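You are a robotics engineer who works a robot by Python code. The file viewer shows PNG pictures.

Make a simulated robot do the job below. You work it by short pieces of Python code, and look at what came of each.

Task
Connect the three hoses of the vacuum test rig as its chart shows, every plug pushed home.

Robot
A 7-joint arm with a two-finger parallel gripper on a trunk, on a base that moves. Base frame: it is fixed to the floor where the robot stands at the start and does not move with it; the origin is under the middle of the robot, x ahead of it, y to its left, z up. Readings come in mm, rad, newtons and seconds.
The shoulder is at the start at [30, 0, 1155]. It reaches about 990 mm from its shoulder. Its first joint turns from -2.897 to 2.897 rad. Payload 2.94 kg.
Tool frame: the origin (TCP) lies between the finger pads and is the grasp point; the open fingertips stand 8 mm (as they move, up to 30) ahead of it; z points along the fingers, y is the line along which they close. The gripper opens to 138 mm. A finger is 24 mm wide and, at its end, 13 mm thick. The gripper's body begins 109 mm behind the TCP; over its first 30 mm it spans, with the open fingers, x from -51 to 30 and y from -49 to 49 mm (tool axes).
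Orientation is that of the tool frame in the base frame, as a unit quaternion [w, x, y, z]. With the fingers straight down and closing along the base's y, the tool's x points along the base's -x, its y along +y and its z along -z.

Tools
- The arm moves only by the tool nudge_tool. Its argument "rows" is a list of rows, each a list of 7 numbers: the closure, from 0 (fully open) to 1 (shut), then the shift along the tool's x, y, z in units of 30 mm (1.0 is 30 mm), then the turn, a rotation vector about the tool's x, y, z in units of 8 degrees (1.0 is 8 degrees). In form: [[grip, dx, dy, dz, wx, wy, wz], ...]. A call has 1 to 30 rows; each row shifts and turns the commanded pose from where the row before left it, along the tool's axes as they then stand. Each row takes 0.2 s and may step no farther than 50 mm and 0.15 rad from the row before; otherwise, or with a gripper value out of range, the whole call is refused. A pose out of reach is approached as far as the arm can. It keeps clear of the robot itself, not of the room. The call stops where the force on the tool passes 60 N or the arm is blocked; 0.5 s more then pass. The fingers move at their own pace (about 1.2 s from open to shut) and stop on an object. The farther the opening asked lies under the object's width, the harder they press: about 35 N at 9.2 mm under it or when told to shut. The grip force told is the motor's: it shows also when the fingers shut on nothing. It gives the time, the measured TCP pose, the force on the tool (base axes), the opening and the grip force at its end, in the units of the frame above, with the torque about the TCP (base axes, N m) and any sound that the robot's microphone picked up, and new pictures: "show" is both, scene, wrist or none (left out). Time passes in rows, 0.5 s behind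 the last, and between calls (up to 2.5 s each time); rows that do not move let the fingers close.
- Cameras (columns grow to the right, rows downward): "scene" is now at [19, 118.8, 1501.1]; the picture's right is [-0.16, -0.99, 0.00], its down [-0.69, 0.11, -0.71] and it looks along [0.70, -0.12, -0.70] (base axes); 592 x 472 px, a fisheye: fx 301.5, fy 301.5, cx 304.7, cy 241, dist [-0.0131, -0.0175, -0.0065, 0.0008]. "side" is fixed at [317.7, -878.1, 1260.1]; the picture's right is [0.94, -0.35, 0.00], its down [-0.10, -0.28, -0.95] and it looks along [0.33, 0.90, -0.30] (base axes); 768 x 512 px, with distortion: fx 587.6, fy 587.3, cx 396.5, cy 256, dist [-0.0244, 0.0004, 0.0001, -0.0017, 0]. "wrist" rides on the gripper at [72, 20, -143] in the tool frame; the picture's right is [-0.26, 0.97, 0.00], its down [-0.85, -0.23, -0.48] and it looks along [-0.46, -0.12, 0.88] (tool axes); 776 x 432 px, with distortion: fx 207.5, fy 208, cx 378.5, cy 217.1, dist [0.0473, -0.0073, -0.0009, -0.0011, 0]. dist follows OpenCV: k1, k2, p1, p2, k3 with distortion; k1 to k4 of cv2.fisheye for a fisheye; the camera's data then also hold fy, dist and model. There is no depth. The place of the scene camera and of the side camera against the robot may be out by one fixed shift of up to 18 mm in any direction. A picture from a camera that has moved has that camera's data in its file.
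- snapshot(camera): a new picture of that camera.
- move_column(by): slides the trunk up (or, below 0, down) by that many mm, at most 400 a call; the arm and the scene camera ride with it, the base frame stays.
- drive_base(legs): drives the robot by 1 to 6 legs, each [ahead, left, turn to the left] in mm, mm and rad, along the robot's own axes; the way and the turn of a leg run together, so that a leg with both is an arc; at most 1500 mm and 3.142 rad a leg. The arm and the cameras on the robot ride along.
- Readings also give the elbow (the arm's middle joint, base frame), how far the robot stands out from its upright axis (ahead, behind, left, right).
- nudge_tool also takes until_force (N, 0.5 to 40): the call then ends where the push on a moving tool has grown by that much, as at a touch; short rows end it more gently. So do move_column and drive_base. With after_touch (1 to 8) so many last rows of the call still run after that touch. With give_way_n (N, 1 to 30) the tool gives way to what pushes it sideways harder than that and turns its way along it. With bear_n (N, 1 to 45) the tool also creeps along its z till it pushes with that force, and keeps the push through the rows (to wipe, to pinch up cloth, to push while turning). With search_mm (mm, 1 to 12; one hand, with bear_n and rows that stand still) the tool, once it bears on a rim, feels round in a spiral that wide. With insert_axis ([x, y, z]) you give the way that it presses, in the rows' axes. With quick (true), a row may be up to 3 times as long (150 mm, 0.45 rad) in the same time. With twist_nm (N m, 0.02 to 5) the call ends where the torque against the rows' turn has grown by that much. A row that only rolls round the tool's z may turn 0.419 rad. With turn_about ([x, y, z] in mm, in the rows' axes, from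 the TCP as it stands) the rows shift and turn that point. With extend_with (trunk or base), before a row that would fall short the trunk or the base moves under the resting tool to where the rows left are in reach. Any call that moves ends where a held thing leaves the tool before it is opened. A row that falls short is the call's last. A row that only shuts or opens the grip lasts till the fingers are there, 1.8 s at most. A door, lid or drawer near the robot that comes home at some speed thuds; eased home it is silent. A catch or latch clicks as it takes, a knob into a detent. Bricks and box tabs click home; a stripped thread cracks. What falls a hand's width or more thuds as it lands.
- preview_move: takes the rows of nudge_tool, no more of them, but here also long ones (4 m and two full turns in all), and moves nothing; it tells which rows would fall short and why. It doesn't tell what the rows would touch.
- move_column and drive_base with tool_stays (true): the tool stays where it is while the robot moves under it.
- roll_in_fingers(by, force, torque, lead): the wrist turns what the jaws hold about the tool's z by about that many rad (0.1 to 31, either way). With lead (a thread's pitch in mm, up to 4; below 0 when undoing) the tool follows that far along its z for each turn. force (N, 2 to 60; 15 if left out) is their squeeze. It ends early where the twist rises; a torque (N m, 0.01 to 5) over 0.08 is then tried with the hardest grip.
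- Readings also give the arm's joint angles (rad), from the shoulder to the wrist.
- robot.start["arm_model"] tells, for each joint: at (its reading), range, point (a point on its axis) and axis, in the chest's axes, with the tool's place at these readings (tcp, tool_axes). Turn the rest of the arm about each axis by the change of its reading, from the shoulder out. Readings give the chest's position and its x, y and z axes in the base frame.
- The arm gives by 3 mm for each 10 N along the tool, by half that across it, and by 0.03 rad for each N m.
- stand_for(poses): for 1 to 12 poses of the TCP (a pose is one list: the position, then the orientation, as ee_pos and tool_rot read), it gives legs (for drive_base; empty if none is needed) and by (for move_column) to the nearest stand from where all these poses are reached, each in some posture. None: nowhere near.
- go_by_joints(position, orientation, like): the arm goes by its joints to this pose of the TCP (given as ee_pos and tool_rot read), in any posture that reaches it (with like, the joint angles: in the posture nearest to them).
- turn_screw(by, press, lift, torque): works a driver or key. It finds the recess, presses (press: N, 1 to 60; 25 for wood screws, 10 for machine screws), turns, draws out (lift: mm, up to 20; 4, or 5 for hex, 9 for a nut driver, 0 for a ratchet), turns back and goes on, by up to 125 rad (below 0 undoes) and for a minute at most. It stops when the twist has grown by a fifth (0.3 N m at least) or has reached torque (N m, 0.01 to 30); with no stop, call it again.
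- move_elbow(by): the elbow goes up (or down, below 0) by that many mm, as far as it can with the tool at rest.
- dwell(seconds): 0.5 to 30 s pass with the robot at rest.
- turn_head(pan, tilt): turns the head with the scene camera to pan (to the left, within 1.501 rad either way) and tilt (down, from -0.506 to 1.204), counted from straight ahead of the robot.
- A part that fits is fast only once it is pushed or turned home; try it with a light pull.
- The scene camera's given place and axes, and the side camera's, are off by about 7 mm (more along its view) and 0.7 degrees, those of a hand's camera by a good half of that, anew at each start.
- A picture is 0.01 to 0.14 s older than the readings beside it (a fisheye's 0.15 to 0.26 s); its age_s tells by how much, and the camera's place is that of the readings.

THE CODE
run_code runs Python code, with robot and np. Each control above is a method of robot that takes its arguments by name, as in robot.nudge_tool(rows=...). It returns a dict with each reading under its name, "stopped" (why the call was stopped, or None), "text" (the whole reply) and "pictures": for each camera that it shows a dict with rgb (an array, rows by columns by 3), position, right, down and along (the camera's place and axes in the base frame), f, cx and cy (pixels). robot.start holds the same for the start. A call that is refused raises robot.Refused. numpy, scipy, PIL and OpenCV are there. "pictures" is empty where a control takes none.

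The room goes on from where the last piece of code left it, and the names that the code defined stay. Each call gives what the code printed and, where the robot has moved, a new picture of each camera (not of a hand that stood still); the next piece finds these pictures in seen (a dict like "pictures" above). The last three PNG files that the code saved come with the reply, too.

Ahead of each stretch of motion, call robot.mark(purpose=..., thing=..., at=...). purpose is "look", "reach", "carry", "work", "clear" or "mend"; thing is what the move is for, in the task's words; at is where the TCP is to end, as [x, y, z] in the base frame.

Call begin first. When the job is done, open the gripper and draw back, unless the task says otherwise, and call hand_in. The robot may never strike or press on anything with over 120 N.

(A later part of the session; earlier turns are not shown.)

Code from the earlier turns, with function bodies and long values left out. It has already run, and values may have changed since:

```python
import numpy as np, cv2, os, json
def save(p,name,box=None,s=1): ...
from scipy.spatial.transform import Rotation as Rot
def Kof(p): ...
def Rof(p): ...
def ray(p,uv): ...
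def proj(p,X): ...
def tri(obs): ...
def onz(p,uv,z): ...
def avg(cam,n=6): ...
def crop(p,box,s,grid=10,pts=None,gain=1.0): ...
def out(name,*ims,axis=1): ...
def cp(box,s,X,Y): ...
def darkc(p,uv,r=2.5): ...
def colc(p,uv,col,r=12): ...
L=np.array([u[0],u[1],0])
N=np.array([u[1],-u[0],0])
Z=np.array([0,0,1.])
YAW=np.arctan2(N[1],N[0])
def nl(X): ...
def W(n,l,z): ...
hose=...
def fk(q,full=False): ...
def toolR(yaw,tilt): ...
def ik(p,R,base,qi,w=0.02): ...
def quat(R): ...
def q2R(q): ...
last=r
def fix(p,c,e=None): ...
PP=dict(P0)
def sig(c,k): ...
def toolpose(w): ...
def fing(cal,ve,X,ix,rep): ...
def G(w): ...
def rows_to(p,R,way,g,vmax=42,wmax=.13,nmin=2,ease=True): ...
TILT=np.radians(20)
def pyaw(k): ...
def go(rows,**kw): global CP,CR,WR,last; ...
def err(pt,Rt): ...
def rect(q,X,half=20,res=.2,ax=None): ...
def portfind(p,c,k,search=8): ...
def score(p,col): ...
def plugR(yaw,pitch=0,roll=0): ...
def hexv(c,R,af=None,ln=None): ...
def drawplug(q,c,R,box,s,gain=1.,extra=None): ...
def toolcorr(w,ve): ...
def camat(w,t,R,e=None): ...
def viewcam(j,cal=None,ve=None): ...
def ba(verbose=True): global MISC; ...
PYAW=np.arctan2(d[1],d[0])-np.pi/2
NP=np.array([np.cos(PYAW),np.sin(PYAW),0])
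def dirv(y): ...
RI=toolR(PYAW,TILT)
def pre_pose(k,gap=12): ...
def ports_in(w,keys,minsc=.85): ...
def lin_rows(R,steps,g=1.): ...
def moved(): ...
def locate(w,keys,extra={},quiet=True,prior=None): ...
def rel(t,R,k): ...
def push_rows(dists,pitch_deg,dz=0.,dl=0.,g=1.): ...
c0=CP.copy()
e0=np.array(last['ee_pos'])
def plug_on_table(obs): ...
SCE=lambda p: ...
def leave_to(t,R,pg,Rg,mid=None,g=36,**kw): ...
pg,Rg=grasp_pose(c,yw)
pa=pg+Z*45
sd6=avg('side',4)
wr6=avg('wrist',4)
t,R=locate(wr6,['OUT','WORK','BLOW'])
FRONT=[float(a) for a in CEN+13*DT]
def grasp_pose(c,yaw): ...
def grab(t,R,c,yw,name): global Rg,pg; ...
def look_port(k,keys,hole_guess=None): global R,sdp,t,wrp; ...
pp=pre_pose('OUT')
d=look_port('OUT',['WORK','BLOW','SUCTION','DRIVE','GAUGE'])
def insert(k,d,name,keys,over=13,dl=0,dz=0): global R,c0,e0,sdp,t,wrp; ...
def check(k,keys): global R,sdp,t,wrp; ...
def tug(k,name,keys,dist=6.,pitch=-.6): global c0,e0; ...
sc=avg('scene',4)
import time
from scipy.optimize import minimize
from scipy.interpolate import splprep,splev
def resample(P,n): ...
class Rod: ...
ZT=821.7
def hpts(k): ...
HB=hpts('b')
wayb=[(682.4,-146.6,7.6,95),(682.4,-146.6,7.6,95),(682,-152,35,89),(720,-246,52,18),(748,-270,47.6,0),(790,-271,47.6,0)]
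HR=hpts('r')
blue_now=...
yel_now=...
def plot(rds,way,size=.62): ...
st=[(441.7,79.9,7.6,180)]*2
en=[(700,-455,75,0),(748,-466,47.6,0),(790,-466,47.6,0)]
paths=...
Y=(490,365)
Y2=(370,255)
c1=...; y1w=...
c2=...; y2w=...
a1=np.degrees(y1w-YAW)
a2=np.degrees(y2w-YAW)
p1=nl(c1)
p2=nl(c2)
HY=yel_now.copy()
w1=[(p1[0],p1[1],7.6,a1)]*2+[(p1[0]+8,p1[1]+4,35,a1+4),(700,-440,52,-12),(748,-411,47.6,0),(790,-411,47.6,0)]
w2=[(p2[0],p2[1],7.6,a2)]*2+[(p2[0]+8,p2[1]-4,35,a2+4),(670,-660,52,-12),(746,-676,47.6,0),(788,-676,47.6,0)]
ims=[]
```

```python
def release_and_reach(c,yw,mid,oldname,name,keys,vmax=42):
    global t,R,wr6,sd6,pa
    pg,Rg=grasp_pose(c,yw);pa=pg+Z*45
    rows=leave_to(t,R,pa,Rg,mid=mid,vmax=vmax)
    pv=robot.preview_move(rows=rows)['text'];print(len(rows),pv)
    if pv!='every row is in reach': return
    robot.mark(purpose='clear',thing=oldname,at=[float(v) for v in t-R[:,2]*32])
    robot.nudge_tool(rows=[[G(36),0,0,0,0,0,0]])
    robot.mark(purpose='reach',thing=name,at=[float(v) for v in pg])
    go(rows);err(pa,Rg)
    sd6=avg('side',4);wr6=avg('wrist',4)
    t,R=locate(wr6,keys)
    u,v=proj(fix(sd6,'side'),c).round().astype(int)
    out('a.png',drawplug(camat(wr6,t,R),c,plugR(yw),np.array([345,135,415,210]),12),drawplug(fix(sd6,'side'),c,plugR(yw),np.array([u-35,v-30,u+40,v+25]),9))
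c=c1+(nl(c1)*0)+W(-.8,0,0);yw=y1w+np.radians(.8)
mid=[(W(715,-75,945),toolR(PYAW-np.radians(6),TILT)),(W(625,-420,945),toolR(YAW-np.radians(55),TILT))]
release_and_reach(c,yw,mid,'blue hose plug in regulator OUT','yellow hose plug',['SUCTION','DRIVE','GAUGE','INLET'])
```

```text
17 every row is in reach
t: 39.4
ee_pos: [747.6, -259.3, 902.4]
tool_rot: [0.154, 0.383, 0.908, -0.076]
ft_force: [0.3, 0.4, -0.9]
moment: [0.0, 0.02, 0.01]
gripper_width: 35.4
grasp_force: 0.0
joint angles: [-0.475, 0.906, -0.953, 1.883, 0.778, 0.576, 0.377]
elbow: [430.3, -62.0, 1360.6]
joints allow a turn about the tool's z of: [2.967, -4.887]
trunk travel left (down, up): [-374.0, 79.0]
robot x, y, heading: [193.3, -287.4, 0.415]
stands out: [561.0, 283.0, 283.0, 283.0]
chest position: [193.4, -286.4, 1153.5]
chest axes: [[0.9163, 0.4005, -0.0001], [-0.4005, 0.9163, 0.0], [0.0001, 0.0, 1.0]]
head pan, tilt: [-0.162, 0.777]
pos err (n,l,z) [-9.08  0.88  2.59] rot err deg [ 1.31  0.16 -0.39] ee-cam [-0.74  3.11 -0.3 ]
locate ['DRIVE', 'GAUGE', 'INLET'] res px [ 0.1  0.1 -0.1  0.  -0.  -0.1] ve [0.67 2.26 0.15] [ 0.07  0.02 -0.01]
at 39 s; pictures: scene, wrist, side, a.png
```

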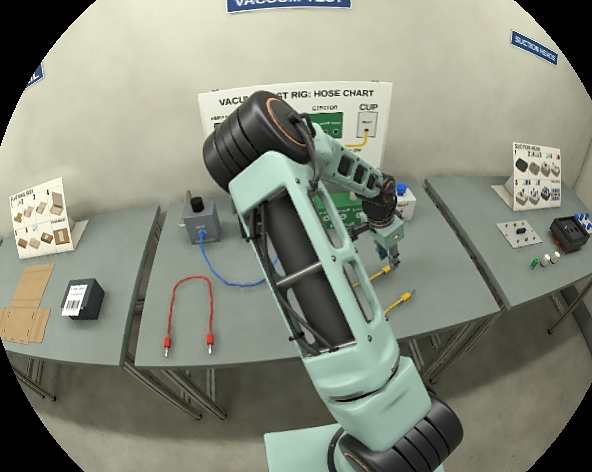

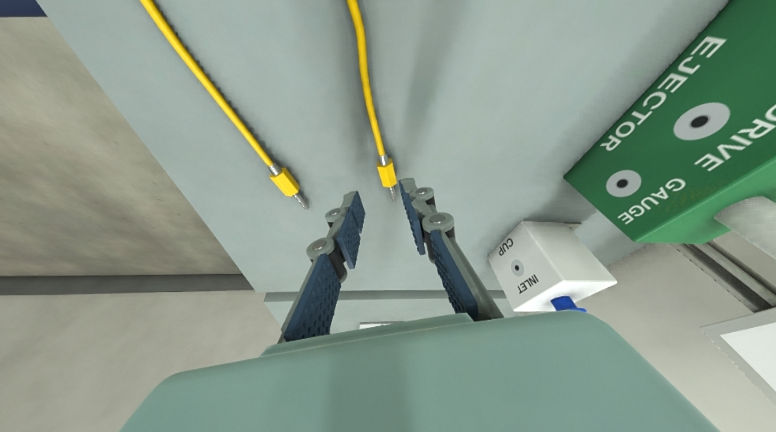

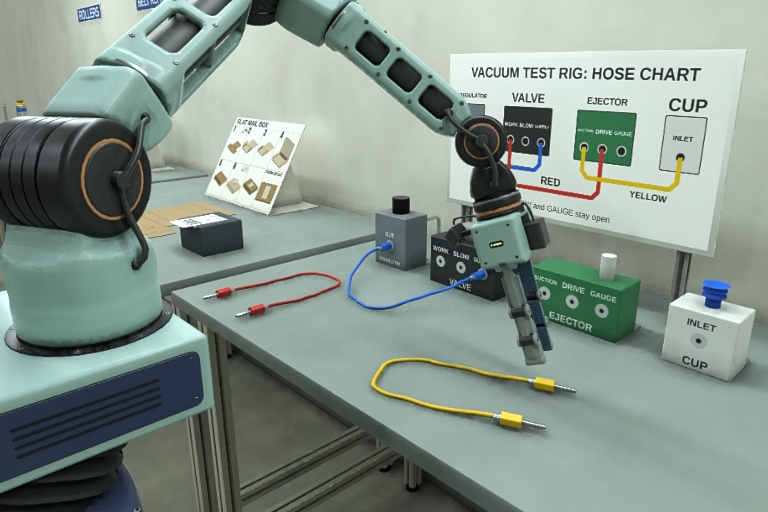

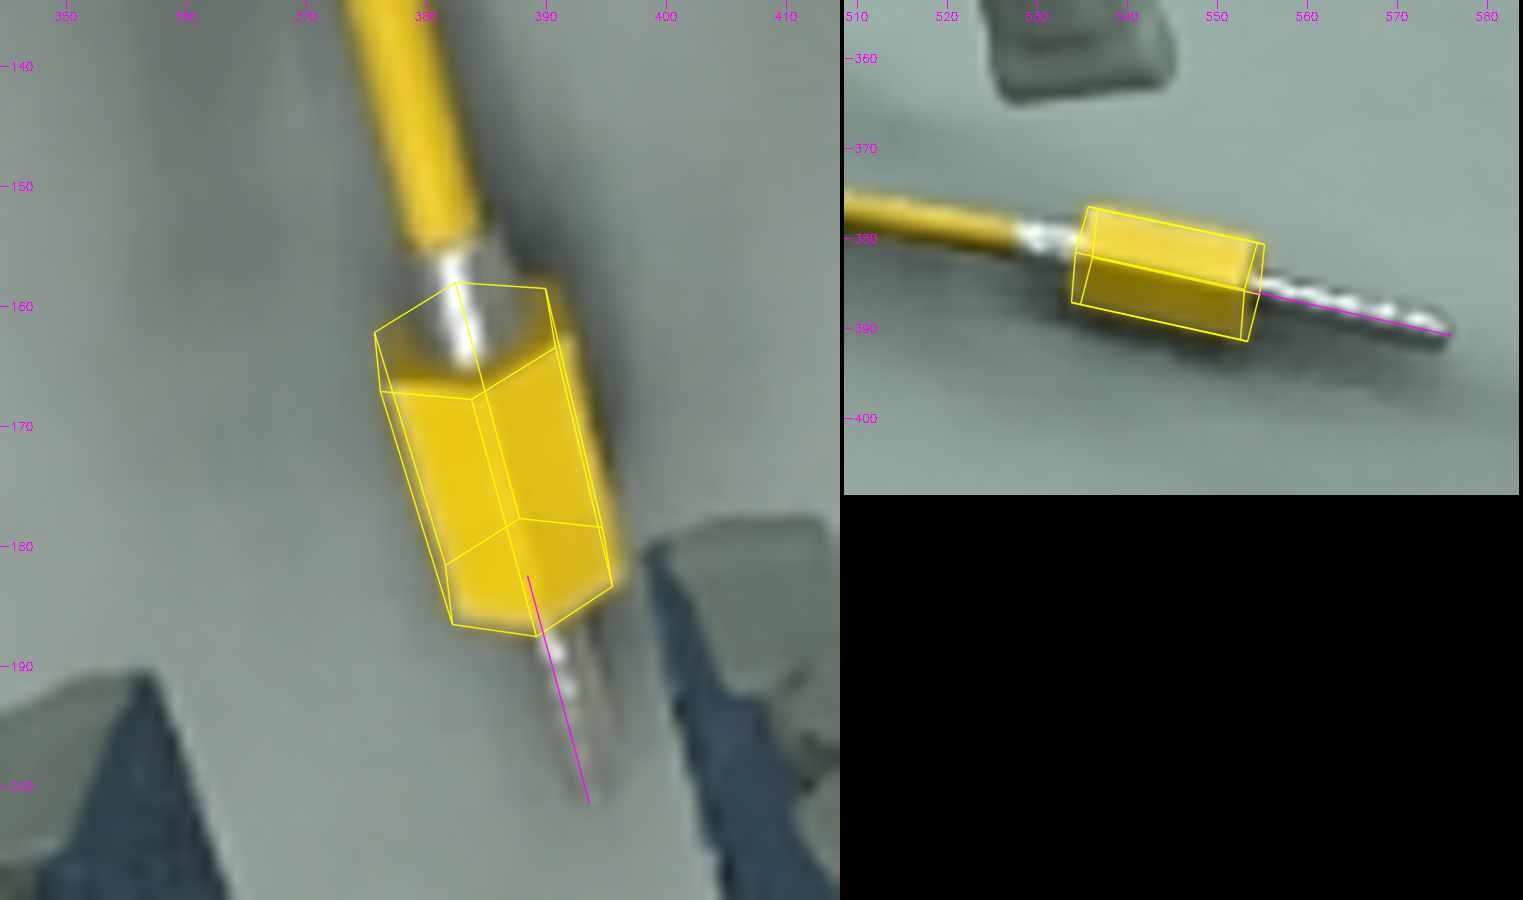

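```python
c=c+0.7*R[:,1]*[1,1,0]-0.3*dirv(yw)
wr7,im=grab(t,R,c,yw,'yellow hose plug')
sd7=avg('side',3);u,v=proj(fix(sd7,'side'),c).round().astype(int)
out('a.png',im,drawplug(fix(sd7,'side'),c,plugR(yw),np.array([u-35,v-30,u+40,v+25]),10))
```

```text
descent [  8.12  -2.15 -47.74]
t: 41.4
ee_pos: [755.6, -257.2, 853.4]
tool_rot: [0.159, 0.384, 0.907, -0.065]
ft_force: [0.1, -0.6, 0.1]
mean force: [0.12, -0.35, 0.2]
moment: [-0.03, 0.02, 0.01]
gripper_width: 17.9
grasp_force: 34.8
joint angles: [-0.389, 0.965, -0.833, 1.862, 0.855, 0.469, 0.337]
elbow: [451.4, -67.7, 1341.2]
joints allow a turn about the tool's z of: [2.967, -4.887]
trunk travel left (down, up): [-374.0, 79.0]
robot x, y, heading: [193.4, -287.4, 0.415]
stands out: [567.0, 283.0, 283.0, 283.0]
chest position: [193.3, -286.4, 1153.5]
chest axes: [[0.9163, 0.4005, 0.0], [-0.4005, 0.9163, 0.0], [0.0, 0.0, 1.0]]
head pan, tilt: [-0.162, 0.777]
pos err (n,l,z) [ 1.87 -2.61 -0.34] rot err deg [-0.08  0.04  0.15] ee-cam [ 2.23  0.6  -0.16]
at 41 s; pictures: scene, wrist, side, a.png
```

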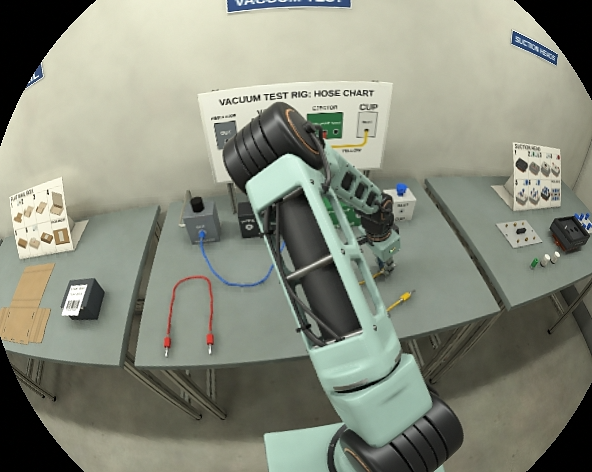

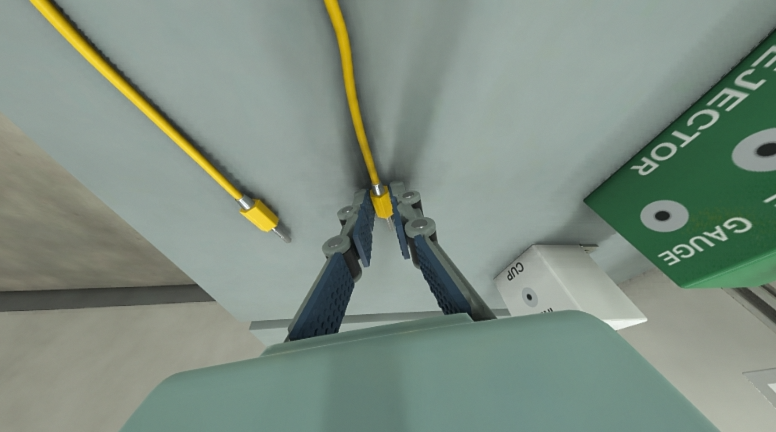

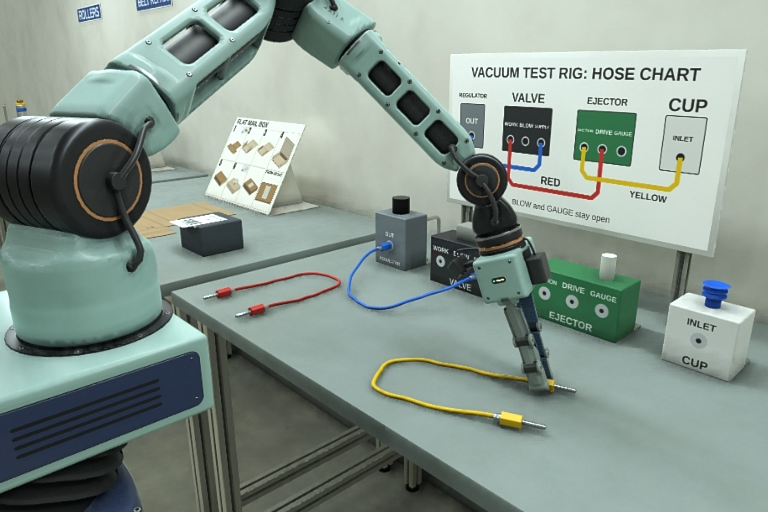

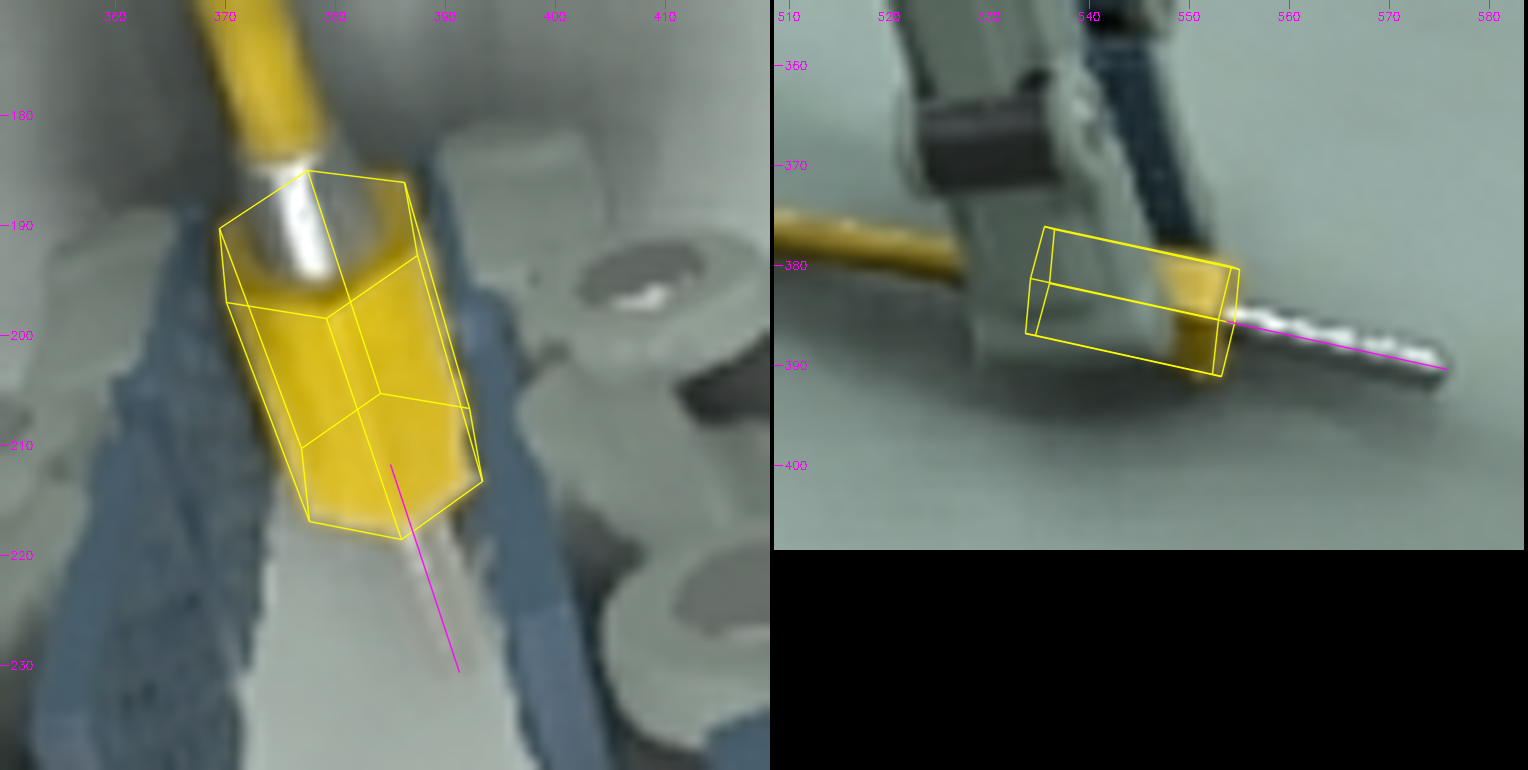

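```python
def carry(k,way,name,keys,vmax=32):
    global pp,d
    pp=pre_pose(k)
    rows=rows_to(pg,Rg,way+[(pp,RI)],1.,vmax=vmax,wmax=.12);pv=robot.preview_move(rows=rows)['text'];print(len(rows),pv)
    if pv!='every row is in reach': return
    robot.mark(purpose='carry',thing=name,at=[float(v) for v in pp])
    go(rows);err(pp,RI)
    d=look_port(k,keys)
KS=['WORK','BLOW','DRIVE','GAUGE','INLET']
carry('SUCTION',[(pg+Z*27+N*8+L*5,toolR(yw+np.radians(4),TILT)),(W(688,-436,899),toolR(PYAW-np.radians(13),TILT))],'yellow hose plug to ejector SUCTION',KS)
```

```text
13 every row is in reach
t: 44.5
ee_pos: [838.5, -81.5, 893.3]
tool_rot: [0.172, -0.196, 0.965, 0.039]
ft_force: [-0.3, 0.2, -0.8]
moment: [-0.01, -0.02, 0.01]
gripper_width: 17.9
grasp_force: 34.4
joint angles: [-0.11, 0.845, -0.354, 1.555, 0.656, 0.497, -0.613]
elbow: [480.6, -138.6, 1370.0]
joints allow a turn about the tool's z of: [3.84, -3.665]
trunk travel left (down, up): [-374.0, 79.0]
robot x, y, heading: [193.3, -287.4, 0.415]
stands out: [695.0, 283.0, 283.0, 283.0]
chest position: [193.3, -286.3, 1153.6]
chest axes: [[0.9163, 0.4005, 0.0], [-0.4005, 0.9163, -0.0001], [0.0, 0.0001, 1.0]]
head pan, tilt: [-0.162, 0.777]
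pos err (n,l,z) [ 1.62 -2.13  0.99] rot err deg [-0.33 -0.37  0.15] ee-cam [0.95 2.02 1.87]
locate ['WORK', 'BLOW', 'GAUGE', 'INLET'] res px [ 0.   0.  -0.1 -0.  -0.  -0.   0.   0. ] ve [-0.86  1.09  0.03] [ 0.   -0.    0.04]
hole [394.49 234.79] pred [393.59 235.23]
locate ['SUCTION', 'WORK', 'BLOW', 'GAUGE', 'INLET'] res px [-0.6  0.3 -0.   0.   0.1 -0.1  0.2 -0.1  0.  -0. ] ve [-0.69  0.67  0.09] [0.04 0.02 0.11]
tip depth,l,z [-10.58  -0.98   1.44] axis yaw,pitch(up) [0.08 0.37]
at 44 s; pictures: scene, wrist, side, a.png
```

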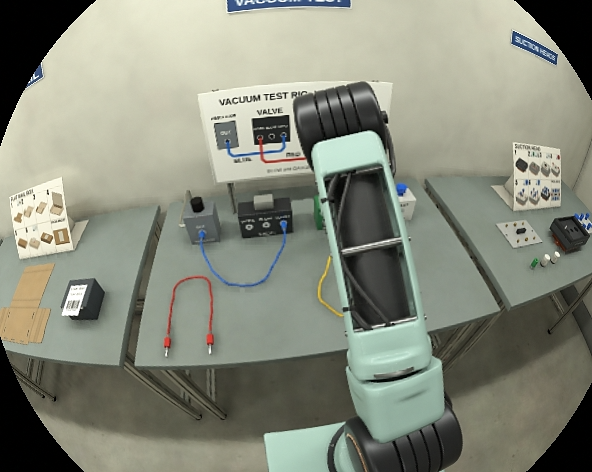

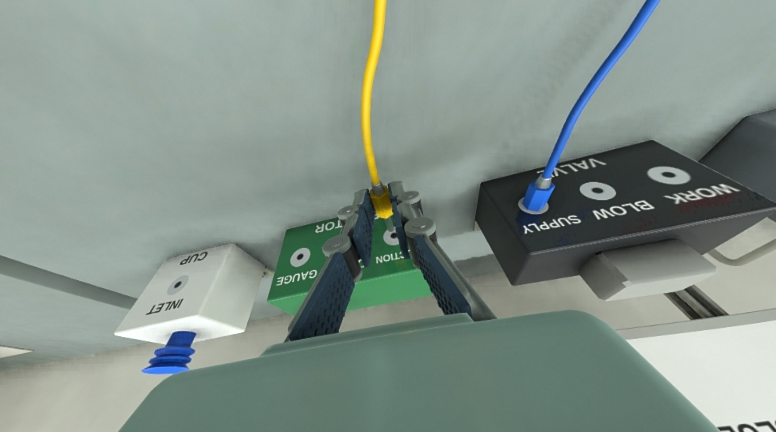

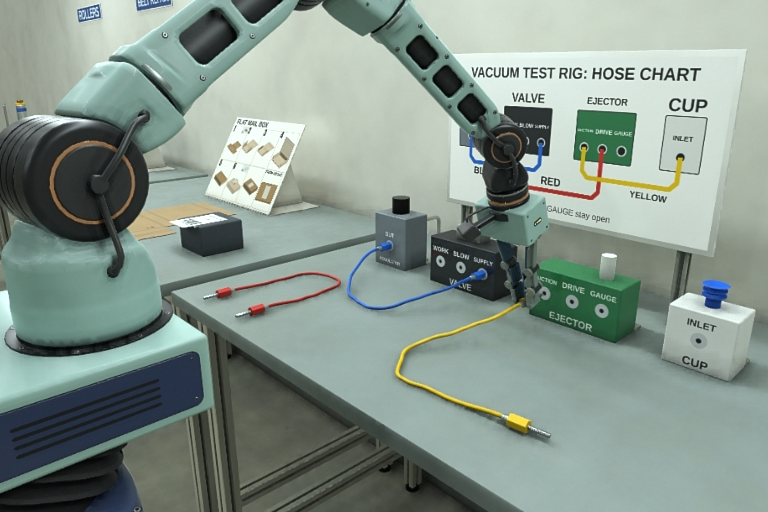

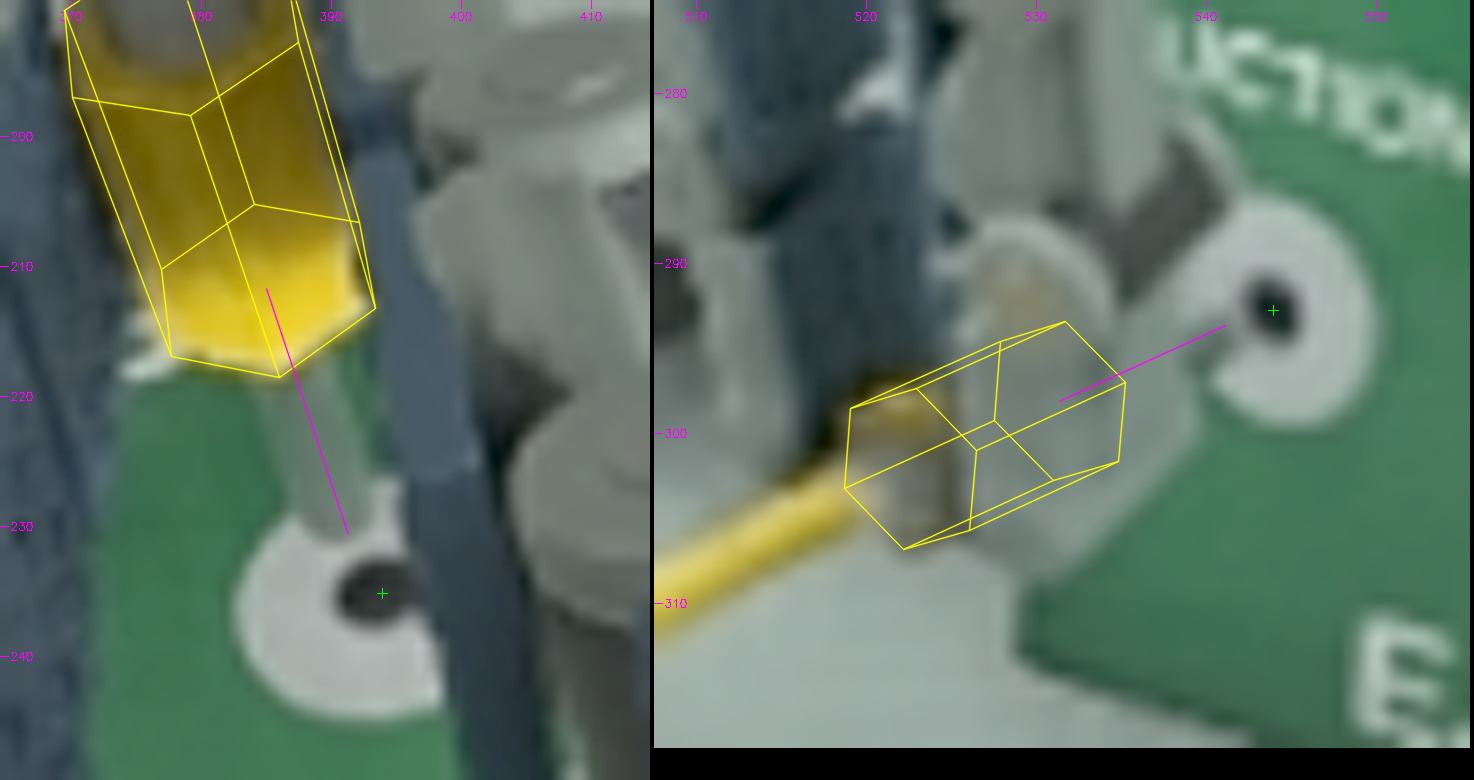

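```python
t,R=locate(wrp,KS);d=rel(t,R,'SUCTION')
insert('SUCTION',d,'yellow hose plug pushed home in ejector SUCTION',KS,dl=.55,dz=.2)
```

```text
locate ['WORK', 'BLOW', 'GAUGE', 'INLET'] res px [ 0.   0.  -0.1 -0.  -0.  -0.   0.   0. ] ve [-0.86  1.09  0.03] [ 0.   -0.    0.04]
tip depth,l,z [-10.57  -0.6    1.38] axis yaw,pitch(up) [0.01 0.37]
t: 48.6
ee_pos: [878.3, -63.2, 891.5]
tool_rot: [0.178, -0.197, 0.963, 0.038]
ft_force: [-17.0, -6.3, 0.2]
moment: [-0.14, 0.4, 0.01]
gripper_width: 17.9
grasp_force: 34.8
joint angles: [-0.11, 0.953, -0.379, 1.356, 0.628, 0.578, -0.534]
elbow: [497.4, -128.0, 1336.1]
joints allow a turn about the tool's z of: [3.84, -3.491]
trunk travel left (down, up): [-374.0, 79.0]
robot x, y, heading: [193.3, -287.4, 0.415]
stands out: [739.0, 283.0, 283.0, 283.0]
chest position: [191.7, -285.5, 1153.1]
chest axes: [[0.9163, 0.4005, 0.0018], [-0.4005, 0.9163, -0.0001], [-0.0017, -0.0006, 1.0]]
head pan, tilt: [-0.162, 0.777]
heard: snap
moved [43.86  0.18 -2.91]
moved [43.79  1.17 -1.8 ]
force n,l,z [-18.11   0.9    0.2 ]
locate ['WORK', 'BLOW', 'DRIVE', 'GAUGE', 'INLET'] res px [ 0.1  0.1 -0.1 -0.1  0.2 -0.  -0.1  0.  -0.   0.1] ve [-1.64  1.43  0.18] [-0.05 -0.02  0.01]
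tip depth,l,z [33.02  0.06 -0.66] axis yaw,pitch(up) [0.03 1.09]
at 49 s; pictures: scene, wrist, side, b.png
```

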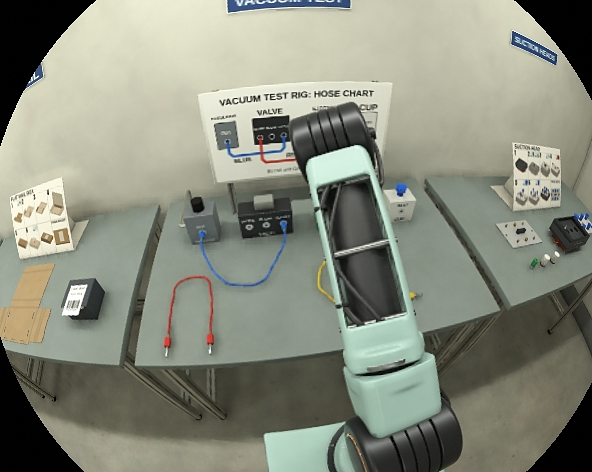

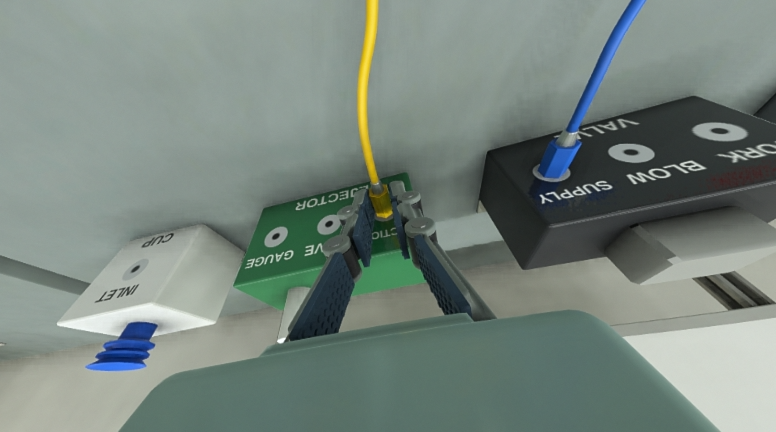

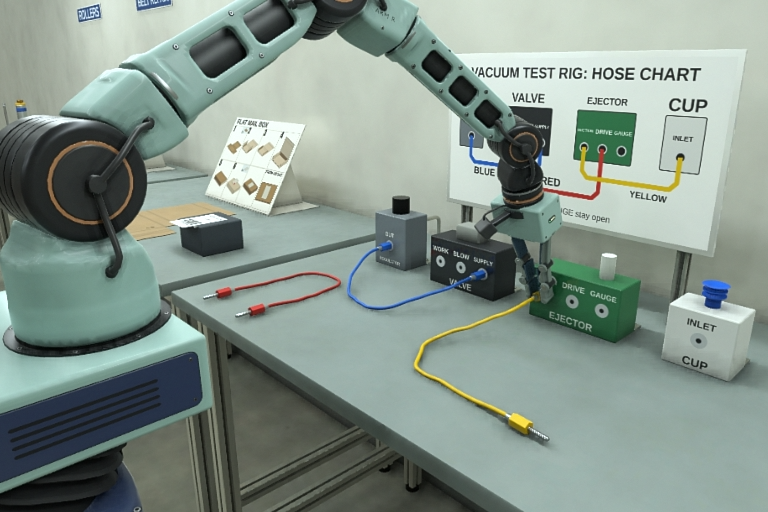

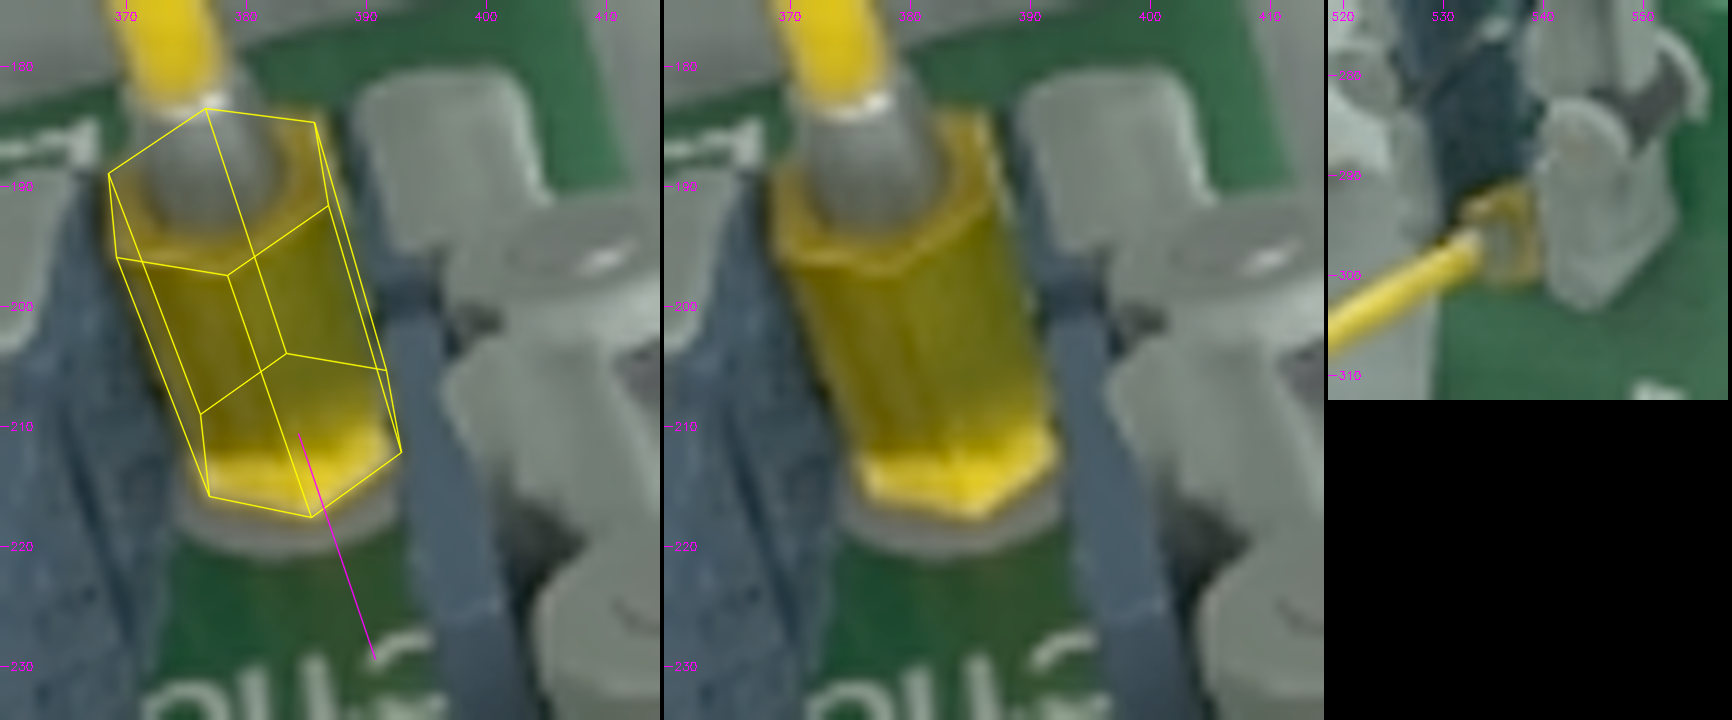

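```python
def tug(k,name,keys):
    global c0,e0
    f=-np.array(last['ft_force'])@NP;dist=(f+7)/2.05;n=2 if dist<8 else 3
    c0=CP.copy();e0=np.array(last['ee_pos'])
    robot.mark(purpose='work',thing='light pull on '+name,at=[float(v) for v in t-NP*.5])
    go(push_rows([-dist/n]*n,-dist*.11,dz=-dist*.13)+[[1,0,0,0,0,0,0]]*2,turn_about=FRONT);moved();check(k,keys)
tug('SUCTION','the yellow hose plug in SUCTION',KS)
out('a.png',crop(sdp,(485,395,565,455),12))
```

```text
t: 49.7
ee_pos: [878.2, -63.3, 891.6]
tool_rot: [0.179, -0.198, 0.963, 0.038]
ft_force: [2.9, 2.7, -1.7]
mean force: [3.72, 2.8, -2.66]
moment: [0.03, -0.02, 0.04]
gripper_width: 17.9
grasp_force: 34.8
joint angles: [-0.11, 0.941, -0.374, 1.375, 0.63, 0.562, -0.543]
elbow: [495.9, -129.3, 1340.2]
joints allow a turn about the tool's z of: [3.84, -3.491]
trunk travel left (down, up): [-374.0, 79.0]
robot x, y, heading: [193.5, -287.4, 0.415]
stands out: [739.0, 283.0, 283.0, 283.0]
chest position: [195.1, -285.2, 1153.5]
chest axes: [[0.9163, 0.4006, -0.0007], [-0.4006, 0.9163, -0.0001], [0.0006, 0.0004, 1.0]]
head pan, tilt: [-0.162, 0.777]
moved [-0.96 -0.52 -0.78]
moved [-0.13 -0.05  0.1 ]
force n,l,z [ 3.73  1.34 -1.7 ]
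locate ['WORK', 'BLOW', 'DRIVE', 'GAUGE', 'INLET'] res px [ 0.   0.  -0.1 -0.   0.2 -0.  -0.1 -0.  -0.   0.1] ve [-0.98  2.24  1.18] [-0.04 -0.02 -0.03]
tip depth,l,z [33.07  0.11 -0.26] axis yaw,pitch(up) [0.15 1.27]
at 50 s; pictures: scene, wrist, side, b.png, a.png
```

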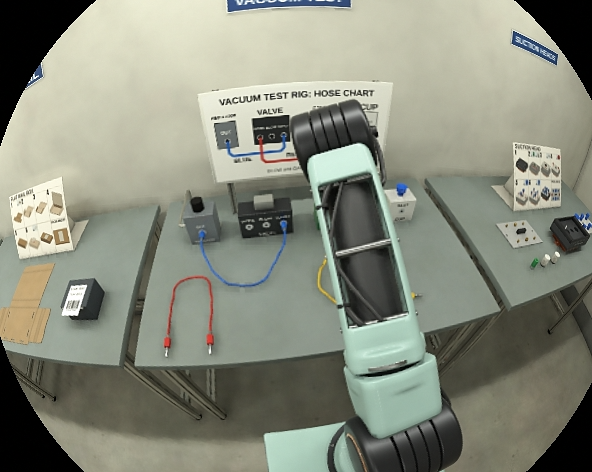

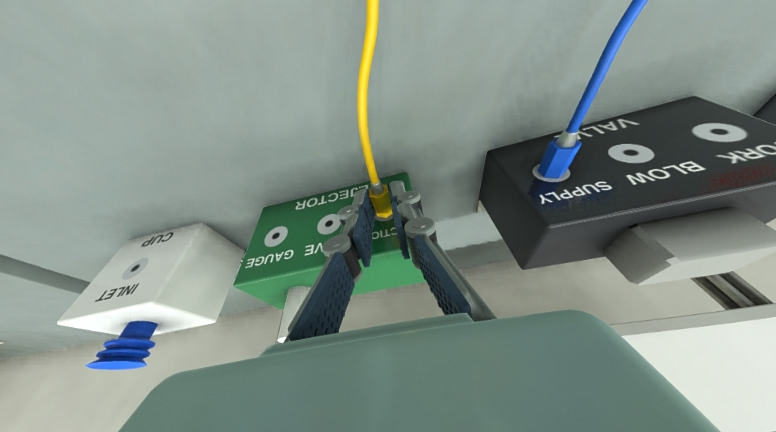

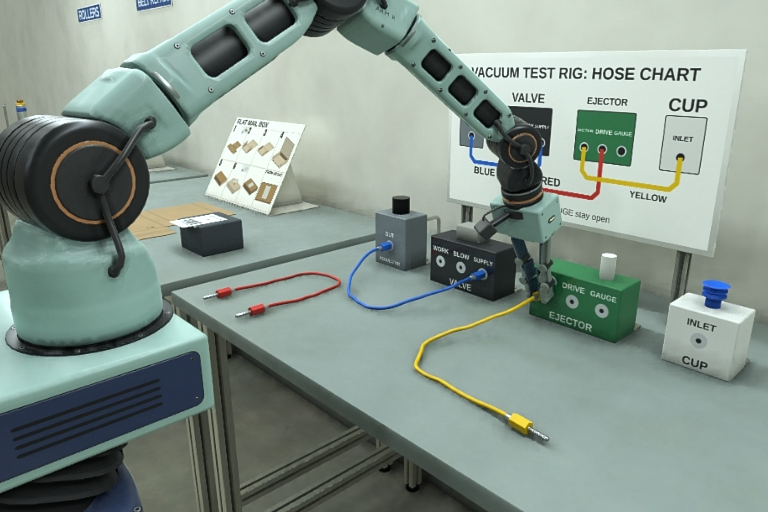

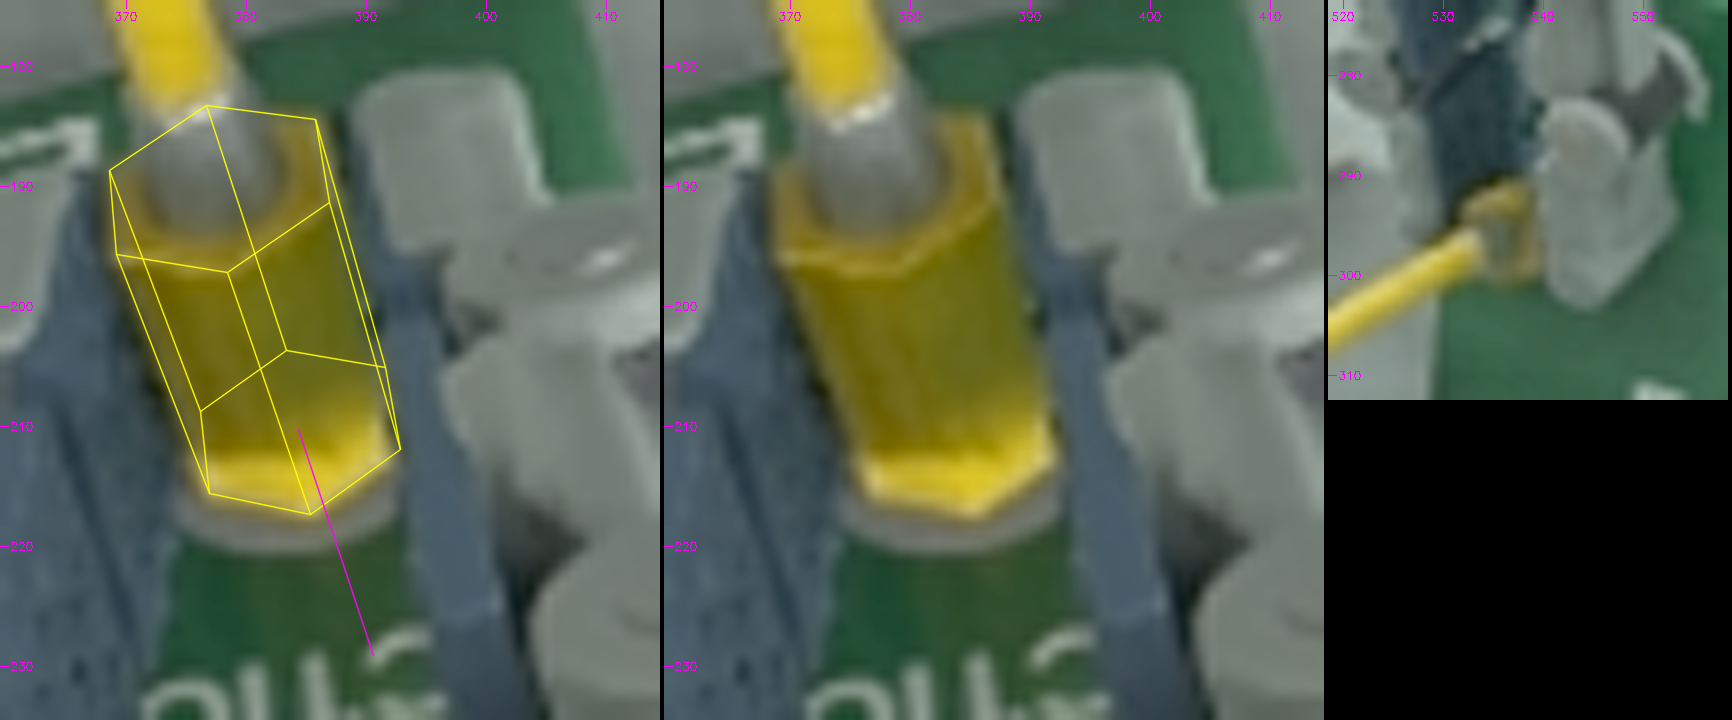

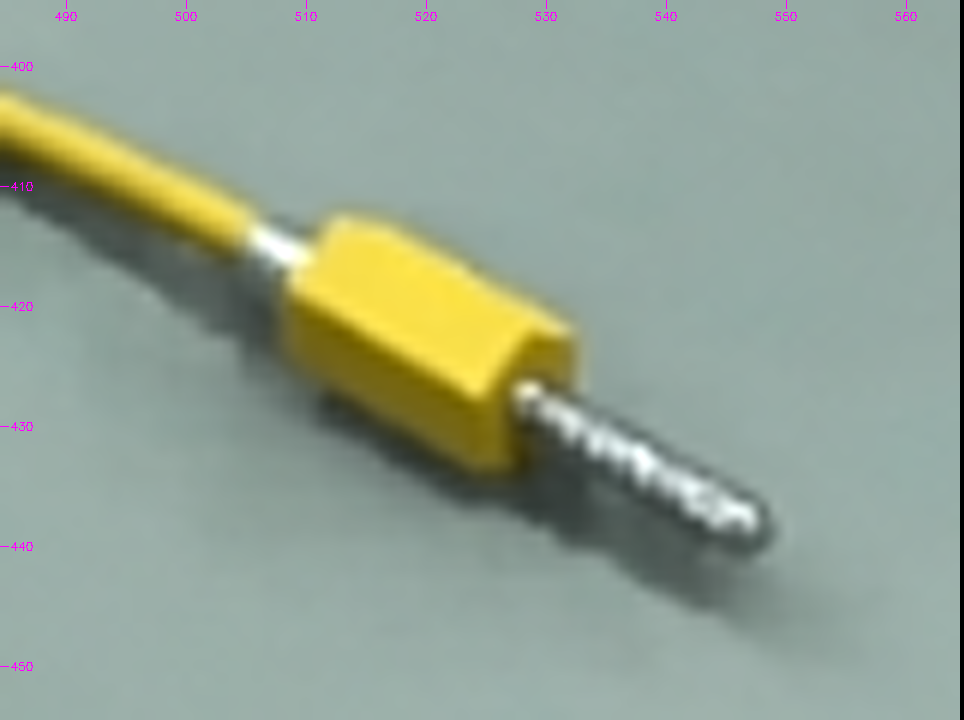

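```python
c,yw=plug_on_table([(fix(sdp,'side'),(520.3,423.2),(548.2,438.6))]);yw+=np.radians(-.5)
t=t-NP*2.5;R=R@Rot.from_euler('y',.6,degrees=True).as_matrix()
mid=[(W(680,-440,945),toolR(PYAW-np.radians(20),TILT))]
release_and_reach(c,yw,mid,'yellow hose plug in ejector SUCTION','second yellow hose plug',['DRIVE','GAUGE','INLET'])
```

```text
[ 487.82 -583.21  829.45] [ 485.33 -624.79  829.2 ] 41.7 -69.8
16 every row is in reach
t: 54.5
ee_pos: [675.0, -323.9, 897.6]
tool_rot: [0.138, 0.571, 0.803, -0.097]
ft_force: [-0.4, -0.8, 0.0]
moment: [0.0, 0.01, -0.05]
gripper_width: 35.4
grasp_force: 0.0
joint angles: [-0.478, 0.883, -1.028, 2.056, 0.784, 0.574, 0.67]
elbow: [426.5, -66.8, 1367.4]
joints allow a turn about the tool's z of: [2.618, -5.236]
trunk travel left (down, up): [-374.0, 80.0]
robot x, y, heading: [193.4, -287.4, 0.415]
stands out: [484.0, 283.0, 283.0, 283.0]
chest position: [192.0, -285.1, 1153.7]
chest axes: [[0.9163, 0.4005, -0.0001], [-0.4005, 0.9163, 0.0], [0.0001, 0.0001, 1.0]]
head pan, tilt: [-0.162, 0.777]
pos err (n,l,z) [-0.87  1.83 -2.05] rot err deg [0.19 0.48 0.4 ] ee-cam [ 0.72  0.87 -0.57]
locate [] res px [] ve [-0.8  1.3 -0.3] [0. 0. 0.]
at 55 s; pictures: scene, wrist, side, a.png
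```

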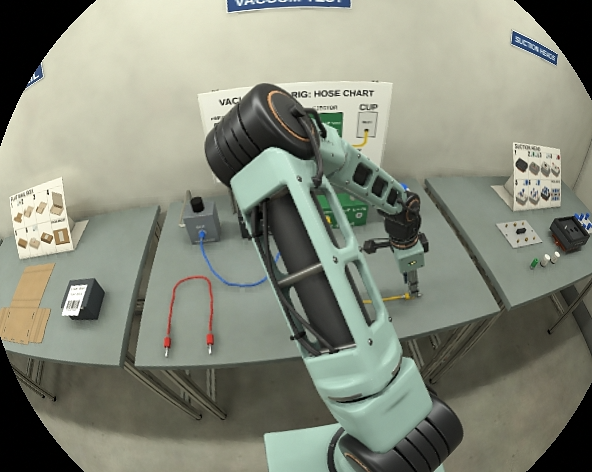

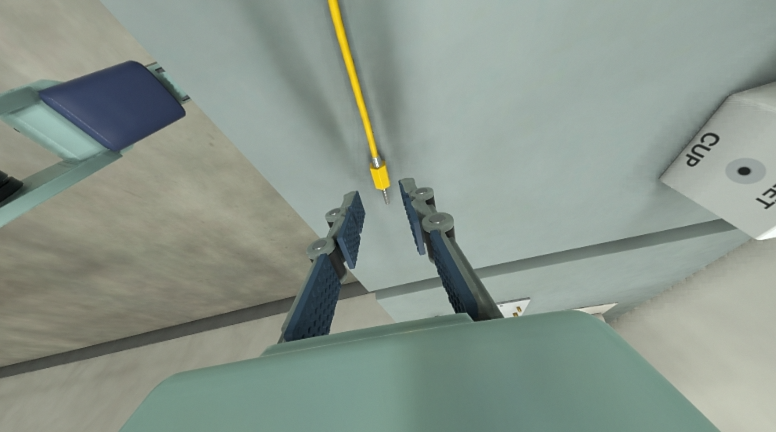

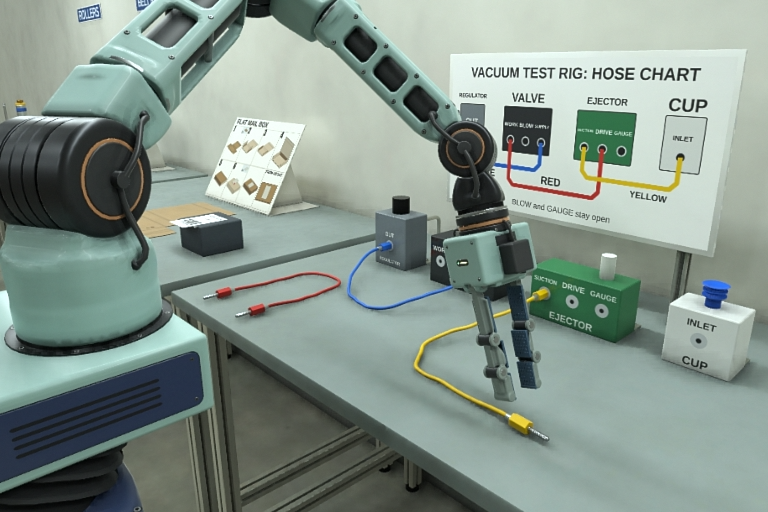

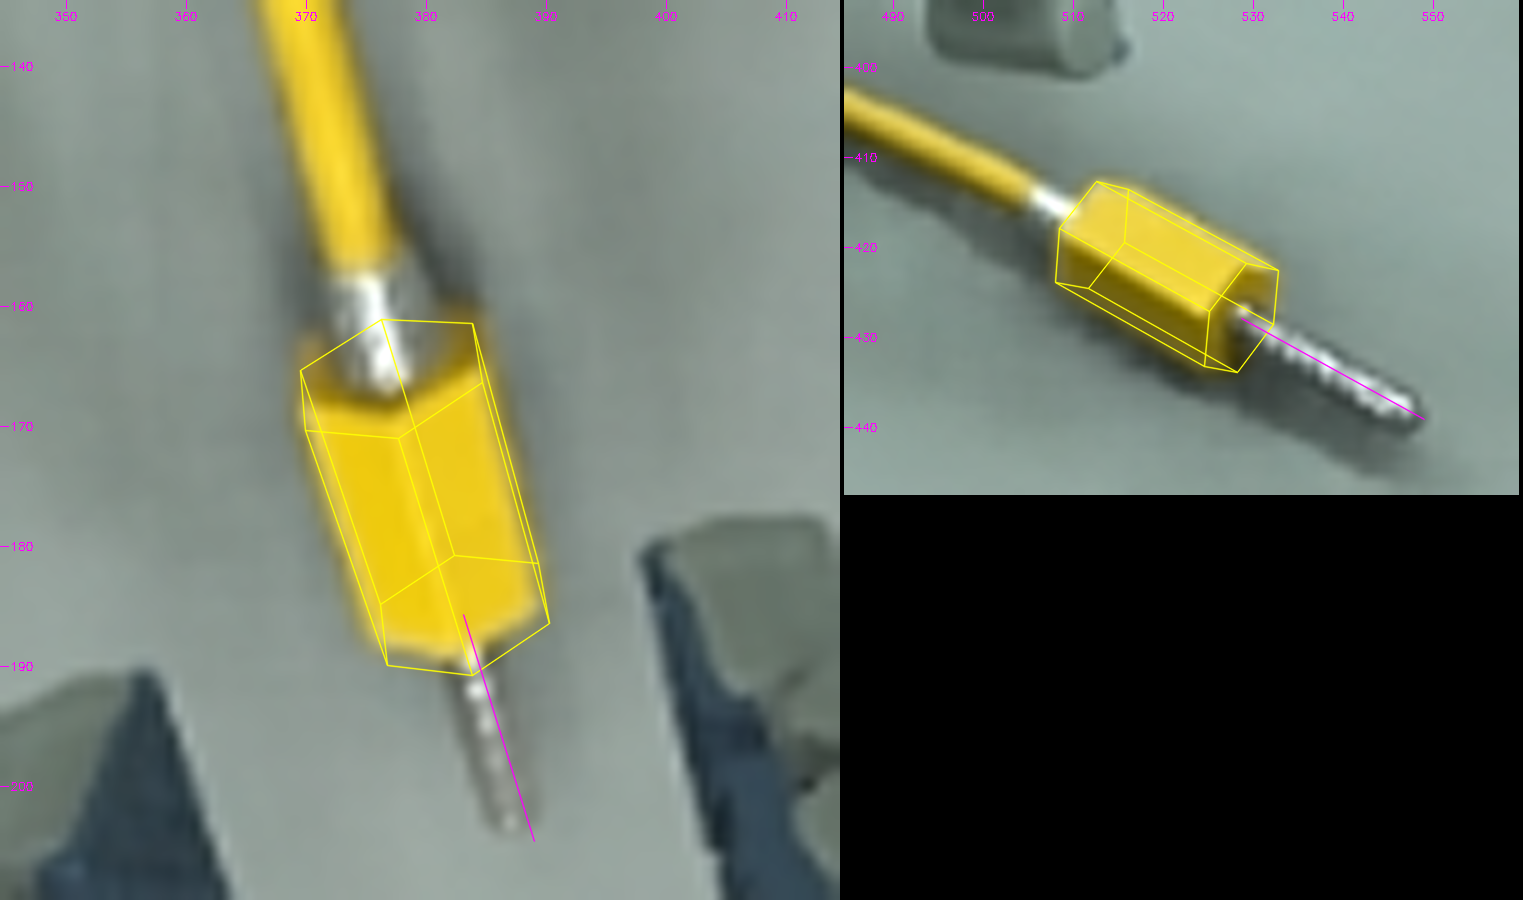

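```python
PP['tmp']=c-0.3*dirv(yw)
uvI=darkc(wr6,(744,171),7.5);print(uvI)
t,R=locate(wr6,[],extra={'INLET':uvI,'tmp':np.array([379.25,174.3])})
print('vs ee',t-np.array(last['ee_pos']))
q=camat(wr6,t,R)
c,yw2=plug_on_table([(q,(379.25,174.3),(387.3,203.2))]);print(np.degrees(yw),np.degrees(yw2))
yw=.25*yw+.75*yw2
im0=drawplug(q,c,plugR(yw),np.array([350,145,410,210]),11)
wr7,im=grab(t,R,c,yw,'second yellow hose plug')
out('a.png',im0,im)
```

```text
[743.75 170.68]
locate ['INLET', 'tmp'] res px [ 0.  -0.1  0.   0.1] ve [0.09 0.43 1.18] [-0.02  0.06  0.14]
vs ee [-0.45 -0.67  0.88]
   [ 487.88 -582.75  829.45] [ 483.91 -625.81  829.2 ] 43.2 -71.7
-70.31320075407483 -71.66069965156017
descent [  0.92  -1.75 -44.13]
t: 56.7
ee_pos: [676.5, -327.0, 854.0]
tool_rot: [0.142, 0.574, 0.801, -0.1]
ft_force: [-0.7, 0.5, 0.1]
mean force: [0.0, 0.07, 0.09]
moment: [0.01, 0.02, 0.0]
gripper_width: 18.0
grasp_force: 34.7
joint angles: [-0.412, 0.958, -0.925, 2.042, 0.867, 0.49, 0.642]
elbow: [447.3, -67.0, 1345.3]
joints allow a turn about the tool's z of: [2.618, -5.236]
trunk travel left (down, up): [-374.0, 80.0]
robot x, y, heading: [193.4, -287.4, 0.415]
stands out: [485.0, 283.0, 283.0, 283.0]
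chest position: [192.0, -285.2, 1153.8]
chest axes: [[0.9163, 0.4005, 0.0], [-0.4005, 0.9163, 0.0], [0.0, 0.0, 1.0]]
head pan, tilt: [-0.162, 0.777]
pos err (n,l,z) [ 0.48 -1.37 -0.49] rot err deg [-0.09 -0.11 -0.1 ] ee-cam [ 0.01 -0.6  -0.15]
at 57 s; pictures: scene, wrist, side, a.png
```

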